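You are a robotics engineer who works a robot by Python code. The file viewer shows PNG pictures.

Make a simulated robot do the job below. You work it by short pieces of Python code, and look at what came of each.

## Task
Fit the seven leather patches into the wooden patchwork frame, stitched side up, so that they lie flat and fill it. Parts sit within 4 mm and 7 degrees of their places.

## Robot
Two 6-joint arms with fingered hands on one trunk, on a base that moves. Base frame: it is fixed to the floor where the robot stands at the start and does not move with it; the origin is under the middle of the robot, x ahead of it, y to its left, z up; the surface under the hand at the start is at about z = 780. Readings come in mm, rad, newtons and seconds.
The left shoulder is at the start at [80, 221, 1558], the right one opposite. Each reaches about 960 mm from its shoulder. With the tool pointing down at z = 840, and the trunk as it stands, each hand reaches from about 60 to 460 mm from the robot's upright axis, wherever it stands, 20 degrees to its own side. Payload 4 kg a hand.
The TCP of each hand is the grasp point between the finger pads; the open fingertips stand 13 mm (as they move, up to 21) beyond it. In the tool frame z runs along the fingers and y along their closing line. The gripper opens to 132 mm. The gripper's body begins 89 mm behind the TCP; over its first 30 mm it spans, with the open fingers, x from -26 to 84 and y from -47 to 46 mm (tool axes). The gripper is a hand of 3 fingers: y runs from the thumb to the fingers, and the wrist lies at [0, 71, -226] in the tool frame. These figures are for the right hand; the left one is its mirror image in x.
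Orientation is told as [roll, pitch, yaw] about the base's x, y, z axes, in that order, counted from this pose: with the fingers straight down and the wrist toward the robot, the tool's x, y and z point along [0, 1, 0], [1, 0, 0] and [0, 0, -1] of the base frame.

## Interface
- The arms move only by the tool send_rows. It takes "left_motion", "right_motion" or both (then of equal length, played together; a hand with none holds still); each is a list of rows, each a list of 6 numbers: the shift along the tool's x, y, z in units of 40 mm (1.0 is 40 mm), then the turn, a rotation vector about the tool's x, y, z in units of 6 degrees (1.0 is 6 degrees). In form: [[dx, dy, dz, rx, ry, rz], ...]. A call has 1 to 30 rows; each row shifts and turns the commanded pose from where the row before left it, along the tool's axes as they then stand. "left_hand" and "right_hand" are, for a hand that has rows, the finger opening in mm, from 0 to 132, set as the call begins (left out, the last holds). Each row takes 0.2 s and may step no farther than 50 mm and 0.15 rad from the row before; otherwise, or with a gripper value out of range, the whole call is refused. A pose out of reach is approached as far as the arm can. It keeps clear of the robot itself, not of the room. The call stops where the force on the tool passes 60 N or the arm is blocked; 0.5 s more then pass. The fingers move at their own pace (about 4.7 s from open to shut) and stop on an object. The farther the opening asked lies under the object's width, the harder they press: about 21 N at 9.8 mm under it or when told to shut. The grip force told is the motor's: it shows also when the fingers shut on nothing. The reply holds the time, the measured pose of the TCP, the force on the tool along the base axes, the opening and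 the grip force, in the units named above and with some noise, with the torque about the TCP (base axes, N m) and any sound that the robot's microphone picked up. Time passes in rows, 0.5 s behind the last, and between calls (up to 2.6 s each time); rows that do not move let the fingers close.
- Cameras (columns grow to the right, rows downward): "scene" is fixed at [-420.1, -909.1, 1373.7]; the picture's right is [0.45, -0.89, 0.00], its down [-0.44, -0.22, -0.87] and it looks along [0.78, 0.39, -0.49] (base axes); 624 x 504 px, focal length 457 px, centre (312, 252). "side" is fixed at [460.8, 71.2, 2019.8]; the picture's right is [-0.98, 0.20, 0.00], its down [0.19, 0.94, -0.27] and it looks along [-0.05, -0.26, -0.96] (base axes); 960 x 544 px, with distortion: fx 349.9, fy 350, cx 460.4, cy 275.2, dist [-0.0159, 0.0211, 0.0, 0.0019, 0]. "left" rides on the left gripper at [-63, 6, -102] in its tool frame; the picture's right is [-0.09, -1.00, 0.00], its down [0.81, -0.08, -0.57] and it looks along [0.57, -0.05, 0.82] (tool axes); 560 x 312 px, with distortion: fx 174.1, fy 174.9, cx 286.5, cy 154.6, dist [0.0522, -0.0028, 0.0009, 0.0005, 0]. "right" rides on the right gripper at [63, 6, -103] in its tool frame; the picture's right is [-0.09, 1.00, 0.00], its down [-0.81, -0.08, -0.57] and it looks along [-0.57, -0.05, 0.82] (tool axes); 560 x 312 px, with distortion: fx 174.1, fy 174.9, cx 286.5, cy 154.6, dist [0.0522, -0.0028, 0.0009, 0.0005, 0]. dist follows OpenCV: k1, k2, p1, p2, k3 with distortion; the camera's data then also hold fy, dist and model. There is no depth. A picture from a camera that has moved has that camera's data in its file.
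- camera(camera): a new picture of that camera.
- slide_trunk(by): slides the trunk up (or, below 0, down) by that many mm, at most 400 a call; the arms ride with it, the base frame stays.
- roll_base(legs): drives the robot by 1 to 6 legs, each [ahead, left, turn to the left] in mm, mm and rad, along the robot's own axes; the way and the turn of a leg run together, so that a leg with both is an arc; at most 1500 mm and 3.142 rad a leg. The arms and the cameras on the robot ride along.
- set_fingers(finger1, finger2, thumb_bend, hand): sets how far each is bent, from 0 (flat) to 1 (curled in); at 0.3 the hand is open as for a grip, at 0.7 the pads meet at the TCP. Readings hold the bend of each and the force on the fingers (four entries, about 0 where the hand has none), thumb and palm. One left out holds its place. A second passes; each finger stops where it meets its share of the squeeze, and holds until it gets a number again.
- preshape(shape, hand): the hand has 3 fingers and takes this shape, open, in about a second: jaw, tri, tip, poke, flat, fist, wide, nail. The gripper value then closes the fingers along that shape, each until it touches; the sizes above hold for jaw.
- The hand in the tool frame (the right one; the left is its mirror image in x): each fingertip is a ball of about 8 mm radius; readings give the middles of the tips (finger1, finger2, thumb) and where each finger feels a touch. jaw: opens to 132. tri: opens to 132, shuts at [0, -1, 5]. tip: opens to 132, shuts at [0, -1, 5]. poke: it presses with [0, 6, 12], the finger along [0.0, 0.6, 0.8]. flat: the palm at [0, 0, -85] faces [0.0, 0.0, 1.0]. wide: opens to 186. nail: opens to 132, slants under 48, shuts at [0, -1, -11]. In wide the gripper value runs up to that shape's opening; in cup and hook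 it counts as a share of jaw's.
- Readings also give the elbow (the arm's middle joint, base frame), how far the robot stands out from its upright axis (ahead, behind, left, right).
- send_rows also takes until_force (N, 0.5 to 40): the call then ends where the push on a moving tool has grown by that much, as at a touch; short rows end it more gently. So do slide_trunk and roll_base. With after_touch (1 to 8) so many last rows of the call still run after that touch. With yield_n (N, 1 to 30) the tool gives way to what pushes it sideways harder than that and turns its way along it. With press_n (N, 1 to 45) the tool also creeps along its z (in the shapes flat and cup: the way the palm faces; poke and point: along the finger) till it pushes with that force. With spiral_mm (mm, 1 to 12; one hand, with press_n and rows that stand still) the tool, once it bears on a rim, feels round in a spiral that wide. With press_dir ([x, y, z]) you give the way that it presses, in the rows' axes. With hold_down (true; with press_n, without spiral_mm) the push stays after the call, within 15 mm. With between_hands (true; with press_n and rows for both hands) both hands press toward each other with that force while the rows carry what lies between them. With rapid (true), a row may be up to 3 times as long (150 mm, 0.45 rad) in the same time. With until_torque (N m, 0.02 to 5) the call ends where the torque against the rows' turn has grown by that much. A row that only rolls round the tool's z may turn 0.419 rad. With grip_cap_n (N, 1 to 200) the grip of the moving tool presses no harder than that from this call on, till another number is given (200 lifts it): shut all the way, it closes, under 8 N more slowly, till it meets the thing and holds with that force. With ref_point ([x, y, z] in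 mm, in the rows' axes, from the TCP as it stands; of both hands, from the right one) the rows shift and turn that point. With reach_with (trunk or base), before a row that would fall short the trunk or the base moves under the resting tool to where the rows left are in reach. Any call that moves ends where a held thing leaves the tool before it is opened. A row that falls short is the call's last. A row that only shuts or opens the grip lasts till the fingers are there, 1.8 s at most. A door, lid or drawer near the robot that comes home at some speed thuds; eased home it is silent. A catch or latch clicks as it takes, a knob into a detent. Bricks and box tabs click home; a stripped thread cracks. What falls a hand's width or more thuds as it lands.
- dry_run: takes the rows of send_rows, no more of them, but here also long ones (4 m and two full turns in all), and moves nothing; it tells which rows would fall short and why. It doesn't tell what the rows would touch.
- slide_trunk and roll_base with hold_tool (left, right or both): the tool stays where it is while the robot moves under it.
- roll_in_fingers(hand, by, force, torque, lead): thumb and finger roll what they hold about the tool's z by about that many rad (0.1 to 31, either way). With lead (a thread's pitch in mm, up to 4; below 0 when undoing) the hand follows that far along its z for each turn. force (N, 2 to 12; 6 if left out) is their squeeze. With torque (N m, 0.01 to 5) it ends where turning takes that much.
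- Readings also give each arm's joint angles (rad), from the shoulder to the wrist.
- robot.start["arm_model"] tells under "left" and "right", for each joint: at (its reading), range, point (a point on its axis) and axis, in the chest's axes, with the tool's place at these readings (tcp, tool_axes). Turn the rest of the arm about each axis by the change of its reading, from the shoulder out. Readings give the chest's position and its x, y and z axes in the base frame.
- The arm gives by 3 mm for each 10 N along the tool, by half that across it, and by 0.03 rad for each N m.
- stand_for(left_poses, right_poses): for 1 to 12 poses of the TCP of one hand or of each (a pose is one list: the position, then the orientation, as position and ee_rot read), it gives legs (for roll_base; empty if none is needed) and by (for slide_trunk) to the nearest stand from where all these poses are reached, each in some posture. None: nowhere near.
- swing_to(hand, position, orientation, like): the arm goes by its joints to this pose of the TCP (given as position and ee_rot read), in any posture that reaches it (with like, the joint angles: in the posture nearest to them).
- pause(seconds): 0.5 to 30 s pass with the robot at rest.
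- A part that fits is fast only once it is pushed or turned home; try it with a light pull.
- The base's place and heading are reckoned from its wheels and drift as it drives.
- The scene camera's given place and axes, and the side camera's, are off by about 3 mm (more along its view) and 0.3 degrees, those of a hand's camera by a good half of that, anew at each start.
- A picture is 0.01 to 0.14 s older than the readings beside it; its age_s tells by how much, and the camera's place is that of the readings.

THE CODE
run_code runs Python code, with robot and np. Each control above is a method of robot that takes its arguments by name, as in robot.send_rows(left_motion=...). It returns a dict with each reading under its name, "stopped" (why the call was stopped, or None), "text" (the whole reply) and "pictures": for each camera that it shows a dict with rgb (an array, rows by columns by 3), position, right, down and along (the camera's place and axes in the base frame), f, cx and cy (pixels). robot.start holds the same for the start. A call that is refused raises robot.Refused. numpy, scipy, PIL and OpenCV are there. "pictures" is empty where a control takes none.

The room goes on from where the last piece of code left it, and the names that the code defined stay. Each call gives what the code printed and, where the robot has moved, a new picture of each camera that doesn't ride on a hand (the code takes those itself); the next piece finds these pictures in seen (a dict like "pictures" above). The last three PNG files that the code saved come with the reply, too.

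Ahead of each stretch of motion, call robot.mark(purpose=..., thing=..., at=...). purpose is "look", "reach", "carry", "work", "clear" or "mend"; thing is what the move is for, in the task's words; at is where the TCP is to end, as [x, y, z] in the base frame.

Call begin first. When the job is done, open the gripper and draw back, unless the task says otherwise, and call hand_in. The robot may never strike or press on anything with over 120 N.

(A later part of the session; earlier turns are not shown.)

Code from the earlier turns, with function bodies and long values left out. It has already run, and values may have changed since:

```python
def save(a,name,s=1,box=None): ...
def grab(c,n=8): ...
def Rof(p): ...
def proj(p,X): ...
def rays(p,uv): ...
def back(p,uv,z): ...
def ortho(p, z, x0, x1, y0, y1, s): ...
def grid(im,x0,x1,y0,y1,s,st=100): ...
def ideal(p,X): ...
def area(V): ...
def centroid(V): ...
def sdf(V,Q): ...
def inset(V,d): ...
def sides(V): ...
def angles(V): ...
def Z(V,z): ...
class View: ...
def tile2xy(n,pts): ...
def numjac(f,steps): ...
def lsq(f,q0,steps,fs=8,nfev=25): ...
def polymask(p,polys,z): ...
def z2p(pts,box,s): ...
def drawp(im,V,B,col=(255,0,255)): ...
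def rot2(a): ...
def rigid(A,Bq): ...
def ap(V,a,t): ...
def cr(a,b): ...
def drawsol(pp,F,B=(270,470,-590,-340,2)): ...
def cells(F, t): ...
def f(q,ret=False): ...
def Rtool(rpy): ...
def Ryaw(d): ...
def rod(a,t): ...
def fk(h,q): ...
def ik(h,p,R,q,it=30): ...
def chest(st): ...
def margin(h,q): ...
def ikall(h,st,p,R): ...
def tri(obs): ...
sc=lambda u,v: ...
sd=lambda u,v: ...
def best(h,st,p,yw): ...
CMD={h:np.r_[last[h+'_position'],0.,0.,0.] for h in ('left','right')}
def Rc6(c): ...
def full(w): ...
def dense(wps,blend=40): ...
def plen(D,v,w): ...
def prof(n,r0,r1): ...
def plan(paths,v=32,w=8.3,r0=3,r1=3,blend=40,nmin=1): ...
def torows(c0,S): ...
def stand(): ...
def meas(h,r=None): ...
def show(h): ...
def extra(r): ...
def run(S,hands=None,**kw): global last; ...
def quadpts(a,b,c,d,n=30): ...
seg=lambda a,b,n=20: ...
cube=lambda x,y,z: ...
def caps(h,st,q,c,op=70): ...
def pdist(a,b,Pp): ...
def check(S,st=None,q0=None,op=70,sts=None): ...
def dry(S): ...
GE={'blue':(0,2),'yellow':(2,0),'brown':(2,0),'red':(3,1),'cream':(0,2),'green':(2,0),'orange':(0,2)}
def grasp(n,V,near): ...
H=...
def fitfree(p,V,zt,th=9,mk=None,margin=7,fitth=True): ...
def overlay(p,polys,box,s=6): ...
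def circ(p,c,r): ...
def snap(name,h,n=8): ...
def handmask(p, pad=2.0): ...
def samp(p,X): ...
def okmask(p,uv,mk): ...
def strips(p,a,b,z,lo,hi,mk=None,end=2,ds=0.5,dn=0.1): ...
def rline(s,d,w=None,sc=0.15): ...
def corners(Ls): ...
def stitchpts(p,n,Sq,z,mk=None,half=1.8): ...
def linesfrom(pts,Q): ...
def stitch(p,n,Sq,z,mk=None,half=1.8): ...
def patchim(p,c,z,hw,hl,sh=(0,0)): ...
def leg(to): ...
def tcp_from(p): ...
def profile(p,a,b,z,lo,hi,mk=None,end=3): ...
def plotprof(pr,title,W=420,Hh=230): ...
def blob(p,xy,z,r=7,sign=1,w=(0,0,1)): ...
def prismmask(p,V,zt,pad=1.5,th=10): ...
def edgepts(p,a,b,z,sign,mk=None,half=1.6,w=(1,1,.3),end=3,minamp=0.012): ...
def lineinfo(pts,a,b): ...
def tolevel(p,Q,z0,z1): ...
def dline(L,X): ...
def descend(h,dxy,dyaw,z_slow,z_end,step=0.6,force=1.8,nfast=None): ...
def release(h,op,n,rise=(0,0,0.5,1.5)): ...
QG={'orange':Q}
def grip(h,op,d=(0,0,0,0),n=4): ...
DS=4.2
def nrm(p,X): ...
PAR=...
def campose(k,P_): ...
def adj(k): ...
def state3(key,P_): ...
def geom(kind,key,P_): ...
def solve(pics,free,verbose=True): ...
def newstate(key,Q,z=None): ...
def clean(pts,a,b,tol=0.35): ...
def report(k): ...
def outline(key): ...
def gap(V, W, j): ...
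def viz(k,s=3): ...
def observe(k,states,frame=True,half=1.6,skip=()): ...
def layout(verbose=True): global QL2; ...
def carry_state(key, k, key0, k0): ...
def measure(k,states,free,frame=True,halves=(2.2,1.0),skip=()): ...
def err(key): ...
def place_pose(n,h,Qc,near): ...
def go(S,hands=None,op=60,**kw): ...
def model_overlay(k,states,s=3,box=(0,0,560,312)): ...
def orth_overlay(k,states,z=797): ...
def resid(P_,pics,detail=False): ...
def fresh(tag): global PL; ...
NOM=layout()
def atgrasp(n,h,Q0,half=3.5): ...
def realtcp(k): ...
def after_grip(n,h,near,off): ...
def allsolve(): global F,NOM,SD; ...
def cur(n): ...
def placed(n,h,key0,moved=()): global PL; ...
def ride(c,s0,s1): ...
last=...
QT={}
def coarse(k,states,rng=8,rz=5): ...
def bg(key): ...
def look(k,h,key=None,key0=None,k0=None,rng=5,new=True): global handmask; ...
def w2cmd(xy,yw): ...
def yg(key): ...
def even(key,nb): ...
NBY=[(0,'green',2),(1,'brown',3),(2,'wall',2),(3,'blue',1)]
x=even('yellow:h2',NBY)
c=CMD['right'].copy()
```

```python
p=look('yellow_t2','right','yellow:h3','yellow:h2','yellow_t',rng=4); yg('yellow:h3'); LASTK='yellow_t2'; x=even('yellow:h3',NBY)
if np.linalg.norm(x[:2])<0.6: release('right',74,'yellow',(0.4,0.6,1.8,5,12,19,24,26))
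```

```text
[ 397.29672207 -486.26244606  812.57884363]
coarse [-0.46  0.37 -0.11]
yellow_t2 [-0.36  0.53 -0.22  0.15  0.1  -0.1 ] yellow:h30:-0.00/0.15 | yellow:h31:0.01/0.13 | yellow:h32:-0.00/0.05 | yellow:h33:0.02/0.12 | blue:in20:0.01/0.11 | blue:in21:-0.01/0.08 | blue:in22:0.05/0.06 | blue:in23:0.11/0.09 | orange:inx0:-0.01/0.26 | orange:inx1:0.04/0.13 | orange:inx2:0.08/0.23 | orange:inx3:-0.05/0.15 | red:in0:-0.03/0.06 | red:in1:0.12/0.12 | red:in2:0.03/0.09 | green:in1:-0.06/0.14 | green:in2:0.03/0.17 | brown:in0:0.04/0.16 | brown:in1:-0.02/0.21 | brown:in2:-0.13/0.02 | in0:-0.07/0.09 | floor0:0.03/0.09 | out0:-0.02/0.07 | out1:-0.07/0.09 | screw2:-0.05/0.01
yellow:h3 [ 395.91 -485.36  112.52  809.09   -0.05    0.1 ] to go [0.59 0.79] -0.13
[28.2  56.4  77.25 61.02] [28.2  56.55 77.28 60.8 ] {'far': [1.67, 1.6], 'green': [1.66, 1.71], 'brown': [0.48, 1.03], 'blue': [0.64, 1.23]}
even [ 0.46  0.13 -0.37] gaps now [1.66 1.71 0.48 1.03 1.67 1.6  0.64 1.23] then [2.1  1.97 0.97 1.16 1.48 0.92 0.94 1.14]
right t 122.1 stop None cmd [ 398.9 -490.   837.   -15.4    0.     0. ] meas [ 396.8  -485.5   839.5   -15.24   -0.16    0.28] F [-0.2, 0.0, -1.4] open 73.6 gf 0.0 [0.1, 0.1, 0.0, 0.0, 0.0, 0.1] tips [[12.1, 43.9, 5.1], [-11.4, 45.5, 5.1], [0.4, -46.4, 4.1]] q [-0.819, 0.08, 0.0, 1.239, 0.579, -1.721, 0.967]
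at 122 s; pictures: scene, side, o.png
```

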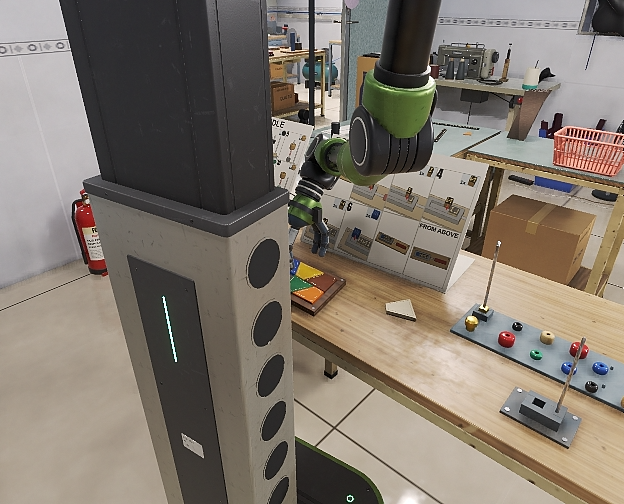

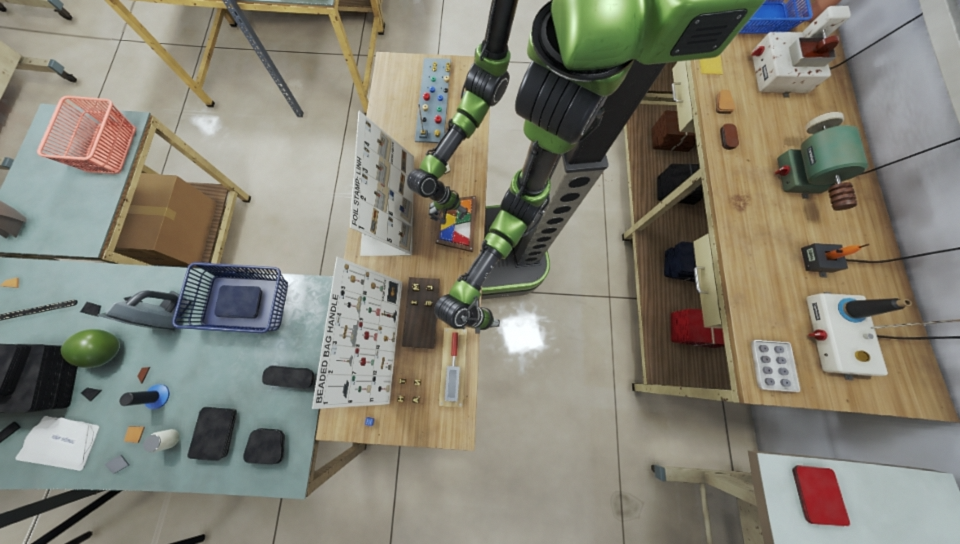

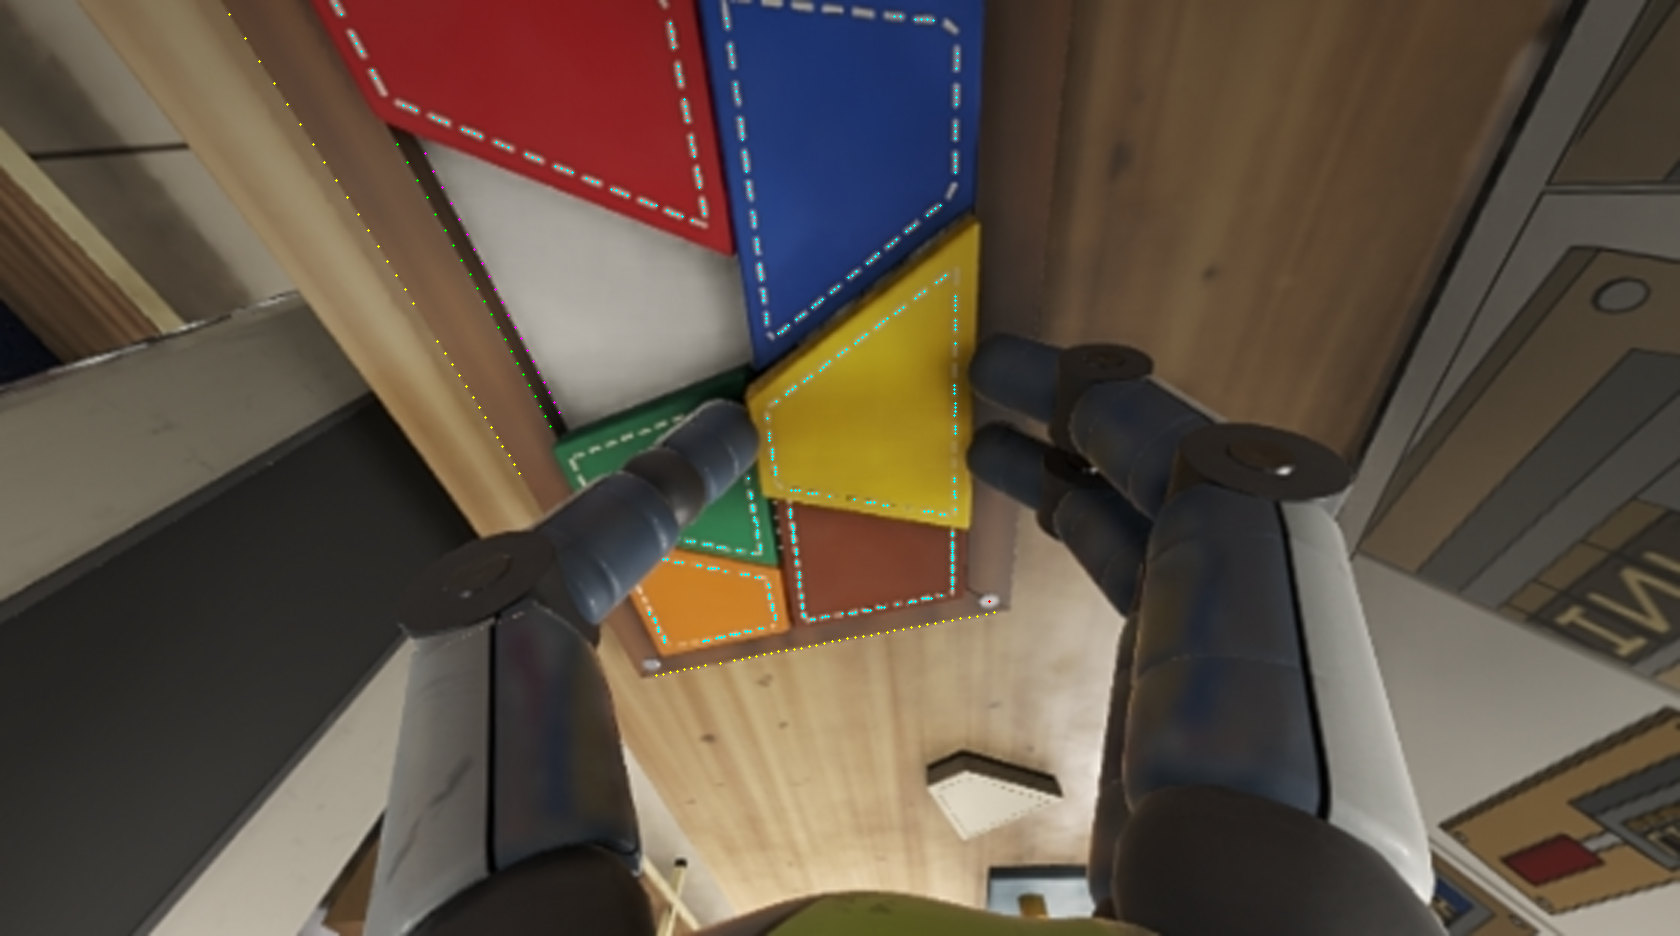

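```python
placed('yellow','right','yellow:h3'); allsolve(); yg('yellow:in')
p=grab('side'); save(p['rgb'] if isinstance(p,dict) else p,'side.png',3,(400,100,720,280))
```

```text
[ 397.59672207 -485.96244606  838.67884363]
coarse [-0.75  0.35  0.88]
yellow_r [-0.47  0.57  0.42  0.25  0.1   0.16] blue:in20:0.04/0.14 | blue:in21:-0.00/0.11 | blue:in22:0.12/0.11 | blue:in23:0.04/0.12 | orange:inx0:0.02/0.20 | orange:inx1:0.09/0.19 | orange:inx2:-0.10/0.14 | orange:inx3:0.23/0.13 | red:in0:-0.06/0.09 | red:in1:0.13/0.12 | red:in2:0.01/0.12 | green:in1:-0.02/0.15 | green:in2:-0.01/0.19 | green:in3:0.03/0.14 | brown:in0:-0.01/0.17 | brown:in1:0.02/0.18 | brown:in2:-0.09/0.22 | brown:in3:-0.02/0.15 | yellow:chk0:0.04/0.19 | yellow:chk1:-0.01/0.13 | yellow:chk2:0.02/0.20 | yellow:chk3:-0.01/0.09 | in0:-0.03/0.08 | floor0:0.07/0.07 | out0:0.06/0.09 | out1:-0.03/0.12 | screw1:-0.14/0.06 | screw2:-0.02/0.08
free fit [ 396.06 -485.56  112.66  799.3     2.77   -0.14]
yellow_r [-0.5   0.58  0.46  0.25  0.07  0.14] blue:in20:0.04/0.14 | blue:in21:0.00/0.11 | blue:in22:0.13/0.11 | blue:in23:0.05/0.12 | orange:inx0:0.02/0.20 | orange:inx1:0.10/0.19 | orange:inx2:-0.11/0.14 | orange:inx3:0.22/0.13 | red:in0:-0.05/0.09 | red:in1:0.12/0.12 | red:in2:0.00/0.12 | green:in1:-0.00/0.15 | green:in2:-0.02/0.19 | green:in3:0.03/0.14 | brown:in0:-0.01/0.17 | brown:in1:0.01/0.19 | brown:in2:-0.09/0.22 | brown:in3:-0.04/0.15 | yellow:in0:-0.07/0.19 | yellow:in1:-0.07/0.20 | yellow:in2:-0.05/0.23 | yellow:in3:-0.03/0.12 | in0:-0.03/0.08 | floor0:0.07/0.07 | out0:0.06/0.09 | out1:-0.02/0.11 | screw1:-0.14/0.06 | screw2:-0.03/0.07
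cost 757.3 8518
[191.29 112.85 150.68 113.06] [799.48] [791.7]
layout [0.57  0.45  0.15  0.521 0.681 0.27  0.421 0.82  0.429 0.6   0.21  0.739 0.631 0.662 0.277] 0.11847860015510615
blue:in2 [ 412.78 -433.86  -12.3 ] to go [-0.61  0.83] 0.29
orange:inx [ 323.23 -535.22    2.9 ] to go [0.48 0.05] 0.0
red:in [ 364.78 -403.46  171.93] to go [-0.85  0.91] 0.4
green:in [ 336.85 -489.66  310.27] to go [ 0.74 -0.19] -0.01
brown:in [ 381.05 -536.4   -89.1 ] to go [-0.01  0.68] 0.18
yellow:in [ 396.16 -485.47  112.1 ] to go [0.32 0.87] 0.07
[28.17 56.26 77.01 60.7 ] [28.12 56.47 77.11 60.65] {'far': [1.53, 1.28], 'green': [2.02, 2.04], 'brown': [0.75, 1.08], 'blue': [1.07, 1.28]}
at 122 s; pictures: o.png, side.png
```

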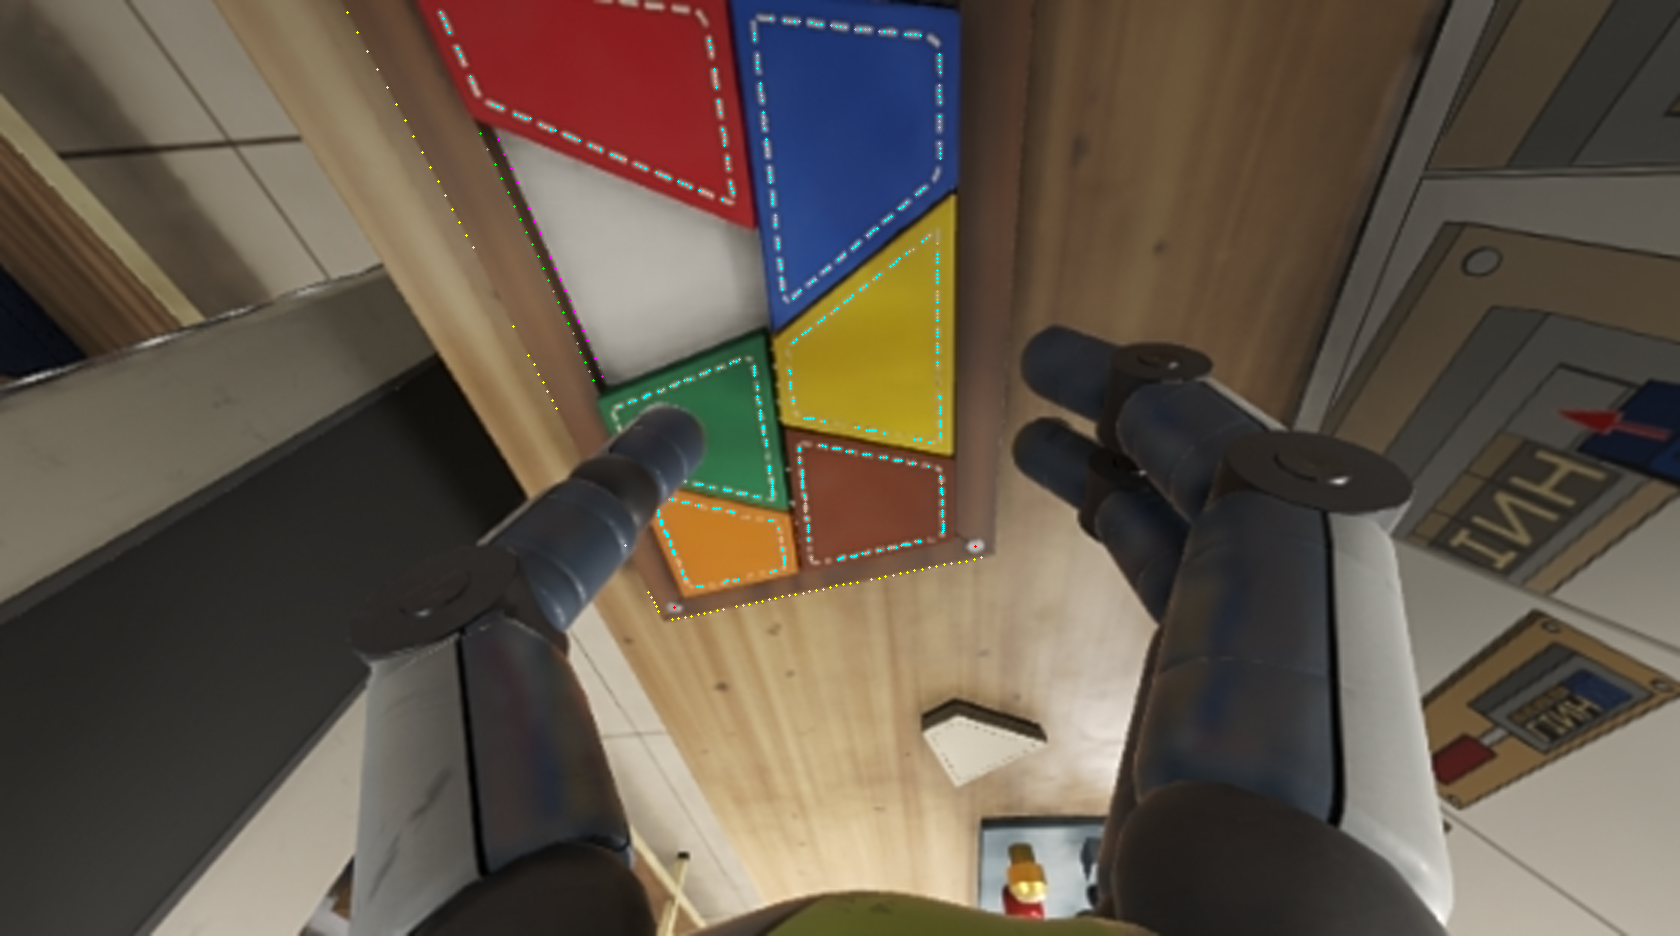

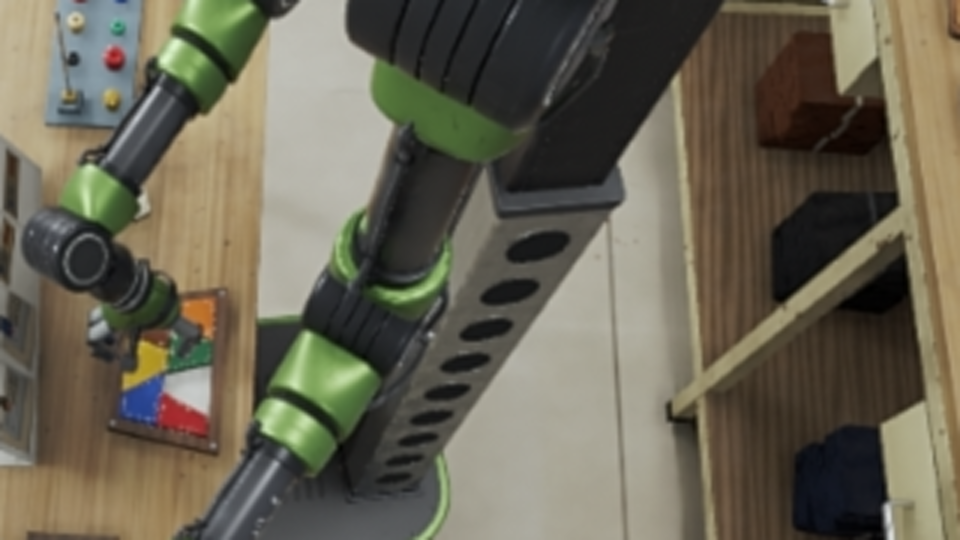

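```python
print(GE)
Q=np.array(QT['cream','right_park']); g,yw,w,m=grasp('cream',inset(Q,-DS),-63); print(g,yw,w,m); gc,ywc=w2cmd(g,yw); print(gc,ywc)
gp,ywp,wp,mp=grasp('cream',NOM['cream'],165); print(gp,ywp,wp,mp); print(NOM['cream'].round(1), sides(NOM['cream']).round(1), angles(NOM['cream']).round(1))
print(np.round(last['right_joint angles'],2)); print(robot.start['arm_model']['right'])
```

```text
{'blue': (0, 2), 'yellow': (2, 0), 'brown': (2, 0), 'red': (3, 1), 'cream': (0, 2), 'green': (2, 0), 'orange': (0, 2)}
[ 370.37457998 -723.42982639] -62.2170146434315 57.09826558248853 9
[ 375.26746505 -729.97717215] -61.81788886106626
[ 351.86505396 -443.22980432] 165.29368792519466 57.08338204551955 9
[[ 333.7 -400.1]
 [ 316.3 -466.4]
 [ 374.3 -465.3]
 [ 382.4 -442. ]] [68.5 58.  24.8 64.2] [ 64.1  74.2 110.3 111.4]
[-0.82  0.08  0.    1.24  0.58 -1.72  0.97]
{'at': [0.0, 0.67684, 0.0, 0.65066, 0.0, -2.02319, 0.00017], 'range': [[-1.8675, 1.8675], [-1.15192, 2.16421], [0.0, 0.0], [0.03491, 2.56563], [-2.86234, 2.86234], [-2.00713, 2.00713], [-3.00197, 3.00197]], 'point': [[74.2, -219.3, 104.2], [74.5, -219.4, 0.6], [145.3, -219.5, -86.8], [339.9, -219.6, -267.0], [437.2, -219.7, -329.9], [663.1, -219.7, -385.2], [618.4, -219.8, -439.0]], 'axis': [[0.0035, -0.0009, -1.0], [0.0001, -1.0, 0.0009], [0.0, 0.0, 0.0], [0.0001, -1.0, 0.0009], [0.9714, -0.0001, -0.2376], [0.0001, -1.0, 0.0009], [-0.6383, -0.0008, -0.7698]], 'slides': [False, False, False, False, False, False, False], 'tcp': [593.7, -219.9, -611.2], 'tool_axes': [[0.0, 1.0, -0.001], [1.0, 0.0, 0.0058], [0.0058, -0.001, -1.0]]}
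at 122 s; pictures: none, as the robot has not moved
```

```python
pa=adj('yellow_r'); zt=PAR['zt'][0]
save(overlay(pa,[(Z(Q,zt),(255,0,255)),(Z(inset(Q,-DS),zt),(0,255,0))],(295,220,365,275),14),'hands.png')
print([k for k in H])
print({n:(QG[n]-np.array(QT[n,'right_park'])).mean(0).round(1) for n in QG if (n,'right_park') in QT})
```

```text
['blue_h', 'left_park', 'side1', 'scene1', 'left0', 'right0', 'blue_g', 'blue_g2', 'left_park2', 'blue_c', 'blue_m', 'blue_m2', 'left_park3', 'blue_p', 'scene2', 'blue_t', 'blue_r', 'scene3', 'orange_g', 'orange_c', 'orange_p', 'orange_t', 'orange_r', 'left_park4', 'red_g', 'right_park', 'red_c', 'red_p', 'scene4', 'red_t', 'red_r', 'green_g', 'green_c', 'green_p', 'green_t', 'green_r', 'scene5', 'right_B', 'brown_h', 'brown_g', 'brown_c', 'brown_p', 'brown_t', 'brown_r', 'scene6', 'yellow_g', 'yellow_g2', 'yellow_c', 'yellow_p', 'yellow_t', 'yellow_t2', 'yellow_r']
{}
at 122 s; pictures: hands.png
```

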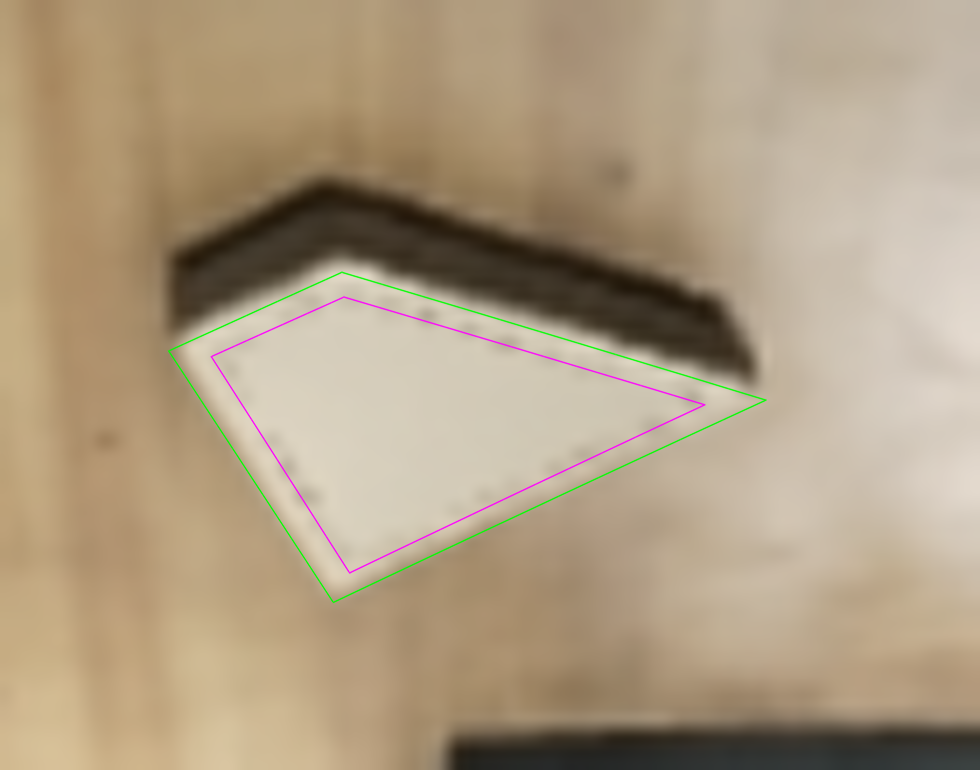

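```python
print({n:QG[n].mean(0).round(0) for n in QG})
gc,ywc=w2cmd(g+[0,1.5],yw)
S=plan({'right':[(396,-520,843,-20),(gc[0],gc[1],838,ywc),(gc[0],gc[1],795.5,ywc)]},v=28,w=8.3,blend=24,r0=2,r1=6)
print(S['right'].round(1)[:,:4])
robot.mark(purpose='reach',thing='cream leather patch',at=[float(gc[0]),float(gc[1]),795.5])
r=go(S,{'right':76},op=76); print(r['text'][:600] if r else None)
```

```text
{'orange': array([ 405., -291.]), 'red': array([621.,   9.]), 'green': array([649., 189.]), 'brown': array([ 545., -938.]), 'yellow': array([ 244., -878.])}
[[ 398.1 -498.3  838.7  -16.6]
 [ 396.5 -514.9  841.5  -19.3]
 [ 394.  -539.6  842.5  -23.9]
 [ 391.6 -564.2  841.9  -28.9]
 [ 389.2 -588.7  841.4  -33.8]
 [ 386.7 -613.3  840.8  -38.7]
 [ 384.3 -637.9  840.2  -43.6]
 [ 381.8 -662.4  839.6  -48.6]
 [ 379.4 -687.   839.   -53.5]
 [ 377.3 -708.   838.4  -57.7]
 [ 375.7 -723.9  831.4  -60.9]
 [ 375.3 -728.5  817.7  -61.8]
 [ 375.3 -728.5  806.6  -61.8]
 [ 375.3 -728.5  799.2  -61.8]
 [ 375.3 -728.5  795.5  -61.8]]
right rows 15 joint margin (0.28, 4, 1) max dq 0.11 clear {'rod1': (52, 'wrist', 14)}
arm-arm (208, 'fore', 'wrist', 0)
right t 125.6 stop None cmd [ 375.3 -728.5  795.5  -61.8    0.     0. ] meas [ 373.5  -724.1   797.3   -61.88   -0.03    0.31] F [-0.8, -0.7, 0.2] open 75.5 gf 0.1 [0.1, 0.0, 0.0, 0.0, 0.0, 0.0] tips [[11.8, 45.8, 5.4], [-11.6, 45.9, 5.5], [0.2, -47.2, 4.0]] q [0.01, -0.286, 0.0, 1.47, 0.567, -1.613, 0.883]
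time_s: 125.6
left_position: [377.7, -73.7, 884.6]
left_ee_rot: [-0.005, 0.003, -0.249]
left_force: [-0.6, -0.5, -0.3]
left_wrist_torque: [0.02, -0.02, -0.03]
left_opening: 70.0
left_finger_force: 0.0
left_shape: jaw
left_bend: [0.49, 0.49, 0.49]
left_finger forces: [0.0, 0.0, 0.1, 0.1, 0.1, 0.0]
left_fingertips: [[-12.0, 42.6, 4.8], [12.5, 43.3, 4.5], [-0.1, -43.4, 4.3]]
left_joint angles: [0.873, -0.119, 0.0, 1.593, -0.607, -1.829, -1.087]
left_elbow: [208.5, -328.6, 1183.6]
right_position: [373.5, -724.1, 797.3]
right_ee_rot: [-0.005, 0.002, -1.08]
right_force: [-0.8, -0.7, 0.2]
right_wrist
at 126 s; pictures: scene, side
```

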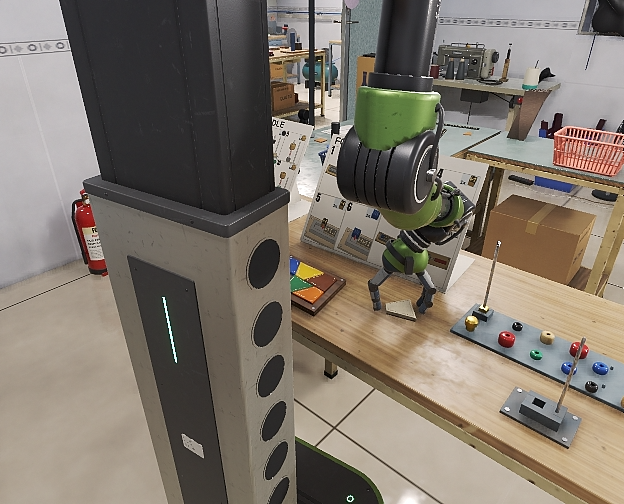

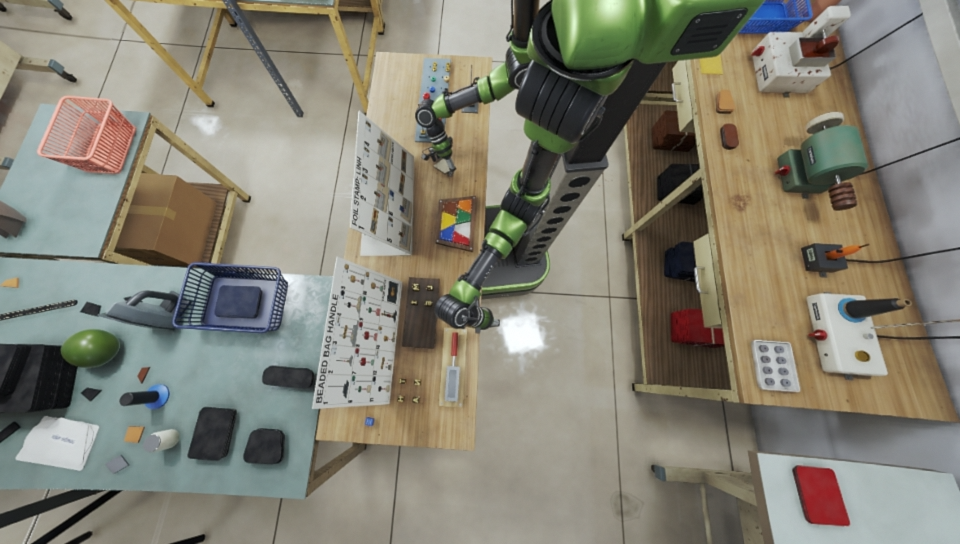

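```python
Qg,dg,dy=atgrasp('cream','right',Q+[0,1.5])
```

```text
coarse [-0.35  1.3   0.  ]
[[355.64, -758.19], [404.7, -732.66], [371.04, -697.22], [354.01, -703.87]] [55.31 48.87 18.29 54.35] [ 64.22  73.98 112.19 109.61] [0.1, 0.04, 0.06, 0.11] 
nominal [56.28 49.56 18.98 54.67] [ 64.11  74.21 110.29 111.38] scale 0.984
tcp [ 370.  -722.6  796.6] to go [ 1.28 -0.24] -0.37 w 56.7 9
at 126 s; pictures: hands.png
```

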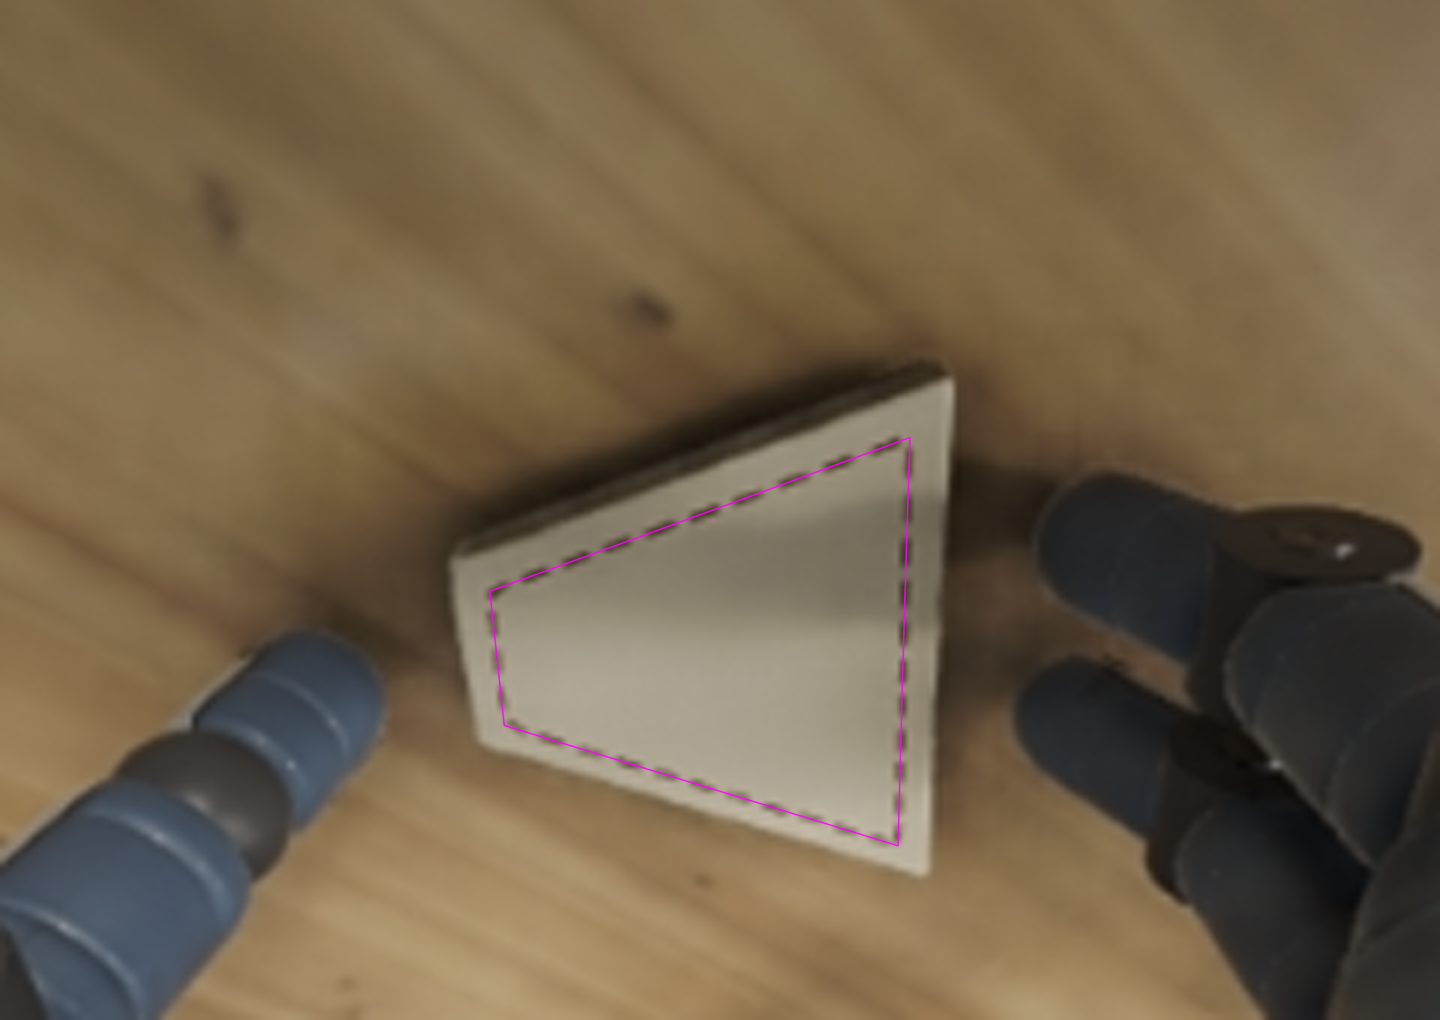

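```python
r=grip('right',45,(1.1,-0.2,-1.1,-0.3),n=5)
t_,ywt=after_grip('cream','right',165,(0,0)); print(t_,ywt); tc_,_=w2cmd(t_,ywt); print(tc_)
pa=adj('cream_c'); Qc,rm=stitch(pa,'cream',QG['cream'],zt,handmask(pa,.7),half=2.8); Sn=inset(NOM['cream'],DS); print(realtcp('cream_c'),sides(Qc).round(2),np.sqrt(area(Qc)/area(Sn)))
save(overlay(pa,[(Z(Qc,zt),(255,0,255))],(170,30,410,200),6),'hands.png')
```

```text
right t 126.7 stop None cmd [ 376.4 -728.7  794.4  -62.1    0.     0. ] meas [ 375.1  -724.    796.8   -61.88    0.07    0.36] F [0.1, 0.0, -0.1] open 53.0 gf 8.7 [3.7, 3.7, 0.0, 0.0, 6.9, 0.0] tips [[11.7, 35.5, 5.4], [-12.1, 34.9, 5.0], [-0.6, -35.0, 4.4]] q [0.009, -0.284, 0.0, 1.466, 0.567, -1.611, 0.883]
[[-0.0, -0.8], [0.6, 0.1], [-0.2, 0.8], [-0.2, -0.1]] [[12.4, 28.9, 5.9], [-12.2, 29.3, 6.2], [0.1, -29.2, 6.1]]
[ 352.77333361 -444.46634316] 165.21465996560096
[ 355.72338537 -451.14306771]
[ 371.2677225  -721.56361668  798.01640919] [56.3  49.98 18.66 54.99] 1.0013471314561944
at 127 s; pictures: scene, side, hands.png
```

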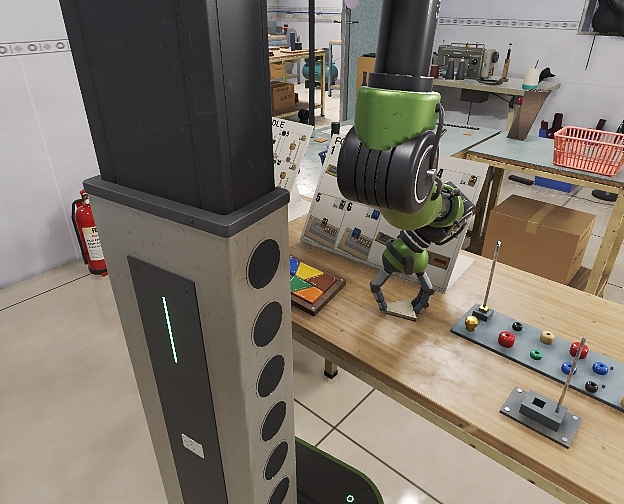

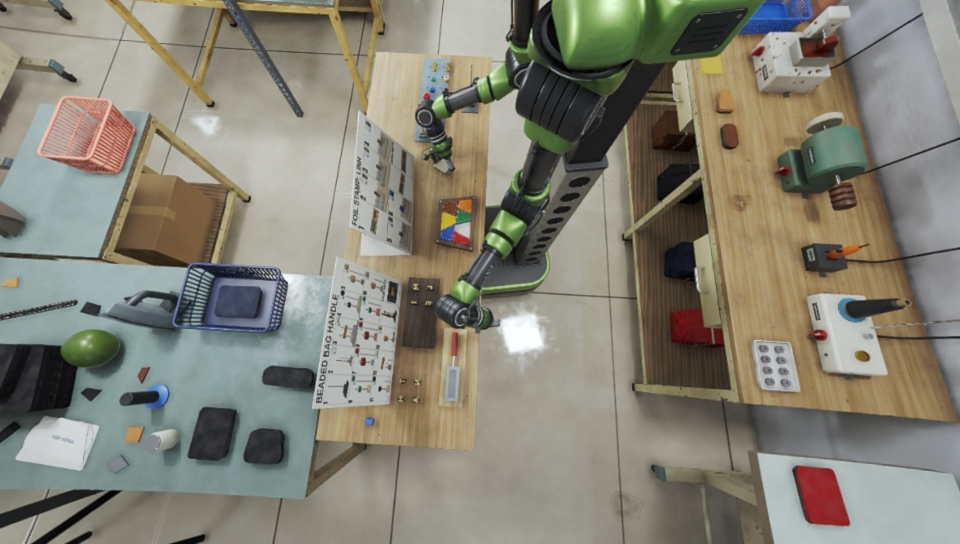

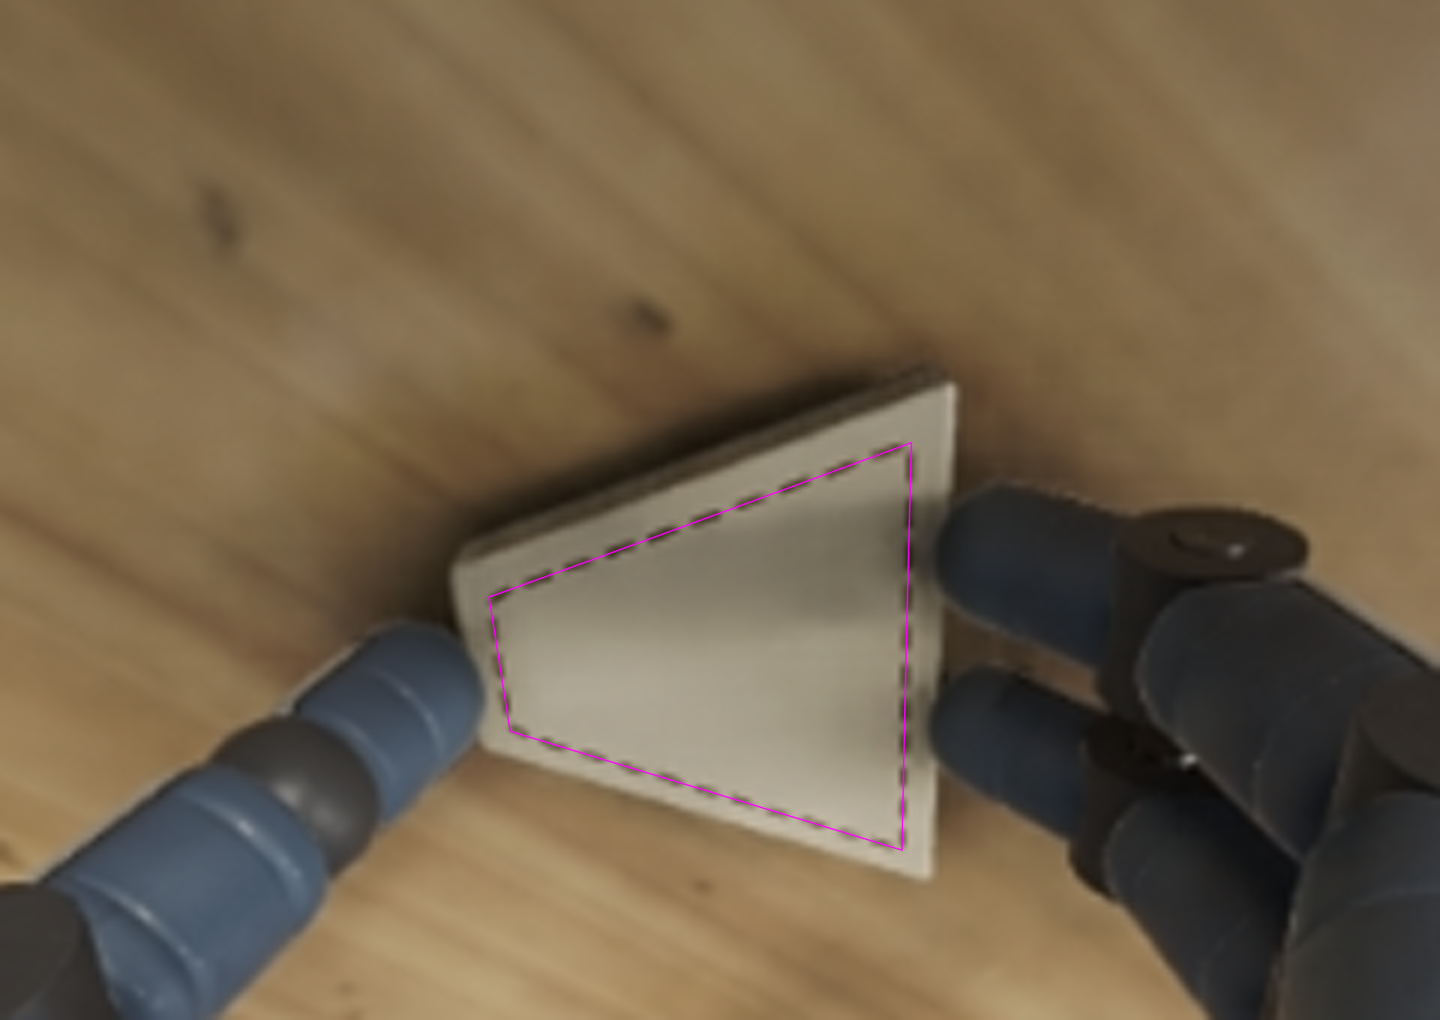

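```python
for n in ['blue','orange','red','green','brown','yellow','cream']:
    out=[]
    for s,k in (('h0','_c'),('h1','_p'),('h2','_t')):
        if n+':'+s in PAR and n+k in H:
            try: out.append((s,round(float(realtcp(n+k)[2]-PAR[n+':'+s][3]),2),PAR[n+':'+s][4:].round(1).tolist()))
            except Exception as e: out.append((s,'?'))
    print(n,out)
c0=CMD['right']
def dryS(S):
    n=len(S['right']); Sd=S['right'][np.linspace(0,n-1,min(n,30)).round().astype(int)]
    return robot.dry_run(right_motion=torows(CMD['right'],Sd))['text']
for mid in [(385,-600,838,40,0,0),(385,-600,838,40,0,-8),(400,-600,838,40,0,0),(370,-600,838,45,0,-8),(385,-570,835,45,0,0)]:
    S=plan({'right':[(c0[0],c0[1],830,c0[3]),mid,(tc_[0],tc_[1],840,ywt),(tc_[0],tc_[1],819.5,ywt)]},v=28,w=8.3,blend=24,r0=2,r1=6)
    print(mid); check(S,op=55); print(dryS(S)[:300])
```

```text
blue [('h1', 2.25, [0.1, 0.1]), ('h2', 2.29, [0.3, -0.2])]
orange [('h1', 4.19, [-0.7, -0.2]), ('h2', 4.11, [-0.7, 0.0])]
red [('h1', 4.74, [-1.6, 1.2]), ('h2', 4.79, [-0.4, 1.3])]
green [('h0', 3.76, [0.0, 0.0]), ('h1', 3.7, [-1.4, 0.5]), ('h2', 3.62, [-0.2, -1.1])]
brown [('h0', 4.58, [0.0, 0.0]), ('h1', 5.27, [1.3, -0.6]), ('h2', 5.28, [1.4, -0.6])]
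yellow [('h0', 4.09, [0.0, 0.0]), ('h1', 3.27, [-1.2, -0.0]), ('h2', 3.03, [-0.3, 0.2])]
cream [('h0', 6.32, [0.0, 0.0])]
(385, -600, 838, 40, 0, 0)
right rows 33 joint margin (-0.02, 4, 12) max dq 0.1 clear {'rod1': (56, 'wrist', 0)}
arm-arm (59, 'upper', 'wrist', 28)
right hand would fall short: row 12, 13, 14, 15, 16 (row 12: joint 5 at its end (1 is at the shoulder); short by 11.0 mm and 0.14 rad; another posture of the arm reaches the last pose; with reach_with the robot looks for a place from which the rows are in reach)
right fingertips at the last pose, as
(385, -600, 838, 40, 0, -8)
right rows 33 joint margin (0.05, 4, 14) max dq 0.1 clear {'rod1': (56, 'wrist', 0)}
arm-arm (58, 'upper', 'wrist', 28)
every row is in reach
right fingertips at the last pose, as now bent (base frame): [[317.0, -449.0, 816.0], [323.0, -426.0, 816.0], [388.0, -456.0, 817.0]]
(400, -600, 838, 40, 0, 0)
right rows 33 joint margin (-0.02, 4, 12) max dq 0.1 clear {'rod1': (56, 'wrist', 0)}
arm-arm (59, 'upper', 'wrist', 29)
right hand would fall short: row 12, 13, 14, 15 (row 12: joint 5 at its end (1 is at the shoulder); short by 11.0 mm and 0.14 rad; another posture of the arm reaches the last pose; with reach_with the robot looks for a place from which the rows are in reach)
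right fingertips at the last pose, as now
(370, -600, 838, 45, 0, -8)
right rows 33 joint margin (0.05, 4, 15) max dq 0.1 clear {'rod1': (56, 'wrist', 0)}
arm-arm (58, 'upper', 'wrist', 28)
every row is in reach
right fingertips at the last pose, as now bent (base frame): [[317.0, -450.0, 816.0], [323.0, -426.0, 816.0], [388.0, -456.0, 817.0]]
(385, -570, 835, 45, 0, 0)
right rows 33 joint margin (-0.01, 4, 13) max dq 0.1 clear {'rod1': (56, 'wrist', 0)}
arm-arm (58, 'upper', 'wrist', 28)
right hand would fall short: row 13, 14, 15 (row 13: joint 5 at its end (1 is at the shoulder); short by 9.0 mm and 0.105 rad; another posture of the arm reaches the last pose; with reach_with the robot looks for a place from which the rows are in reach)
right fingertips at the last pose, as now ben
at 127 s; pictures: scene, side
```

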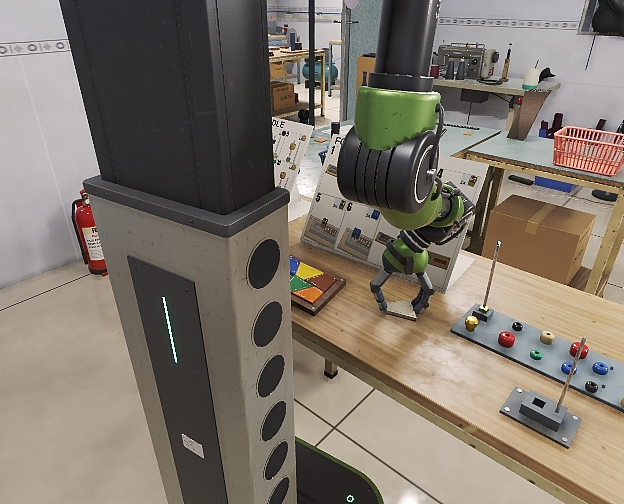

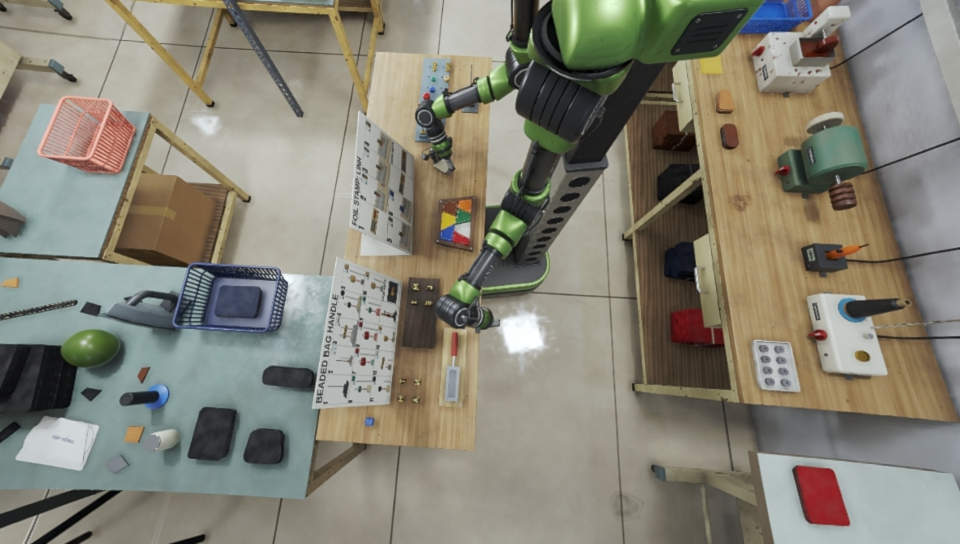

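```python
S=plan({'right':[(c0[0],c0[1]+3,832,c0[3]+17),(378,-585,840,42,0,-9),(tc_[0],tc_[1]-4,836,ywt-22),(tc_[0],tc_[1],821,ywt)]},v=28,w=8.45,blend=24,r0=2,r1=4)
print(S['right'].round(1)); check(S,op=55); print(dryS(S))
R_=np.array(torows(CMD['right'],S['right'])); print(np.linalg.norm(R_[:,3:],axis=1).max()*6*np.pi/180)
```

```text
[[ 376.4 -728.2  800.2  -59.5    0.     0. ]
 [ 376.4 -727.3  811.8  -54.3    0.     0. ]
 [ 376.4 -723.1  825.5  -46.2    0.    -0.2]
 [ 376.5 -713.8  831.8  -38.1    0.    -0.8]
 [ 376.6 -701.3  833.4  -30.     0.    -1.6]
 [ 376.8 -688.2  834.1  -21.9    0.    -2.4]
 [ 376.9 -675.2  834.9  -13.8    0.    -3.2]
 [ 377.1 -662.1  835.6   -5.8    0.    -4.1]
 [ 377.3 -649.1  836.4    2.3    0.    -4.9]
 [ 377.4 -636.1  837.1   10.4    0.    -5.7]
 [ 377.6 -623.   837.8   18.4    0.    -6.6]
 [ 377.7 -610.   838.6   26.5    0.    -7.4]
 [ 377.8 -597.1  839.3   34.6    0.    -8.2]
 [ 377.2 -584.9  839.6   42.7    0.    -8.4]
 [ 376.  -573.6  839.6   50.9    0.    -8.2]
 [ 374.2 -563.1  839.3   59.1    0.    -7.5]
 [ 372.5 -552.7  839.    67.2    0.    -6.8]
 [ 370.7 -542.2  838.7   75.3    0.    -6. ]
 [ 368.9 -531.8  838.4   83.5    0.    -5.3]
 [ 367.1 -521.3  838.    91.6    0.    -4.6]
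 [ 365.3 -510.9  837.7   99.8    0.    -3.9]
 [ 363.5 -500.4  837.4  107.9    0.    -3.1]
 [ 361.7 -490.   837.1  116.1    0.    -2.4]
 [ 359.9 -479.5  836.8  124.2    0.    -1.7]
 [ 358.1 -469.1  836.4  132.4    0.    -1. ]
 [ 356.7 -460.4  835.   140.6    0.    -0.4]
 [ 355.9 -454.9  831.8  148.8    0.    -0.1]
 [ 355.7 -452.9  827.7  155.3    0.     0. ]
 [ 355.7 -452.   824.4  160.3    0.     0. ]
 [ 355.7 -451.4  822.1  163.6    0.     0. ]
 [ 355.7 -451.1  821.   165.2    0.     0. ]]
right rows 31 joint margin (0.04, 4, 15) max dq 0.11 clear {'rod1': (55, 'wrist', 0)}
arm-arm (57, 'upper', 'wrist', 25)
every row is in reach
right fingertips at the last pose, as now bent (base frame): [[317.0, -449.0, 818.0], [323.0, -426.0, 818.0], [388.0, -456.0, 819.0]]
0.1434558798384683
at 127 s; pictures: scene, side
```

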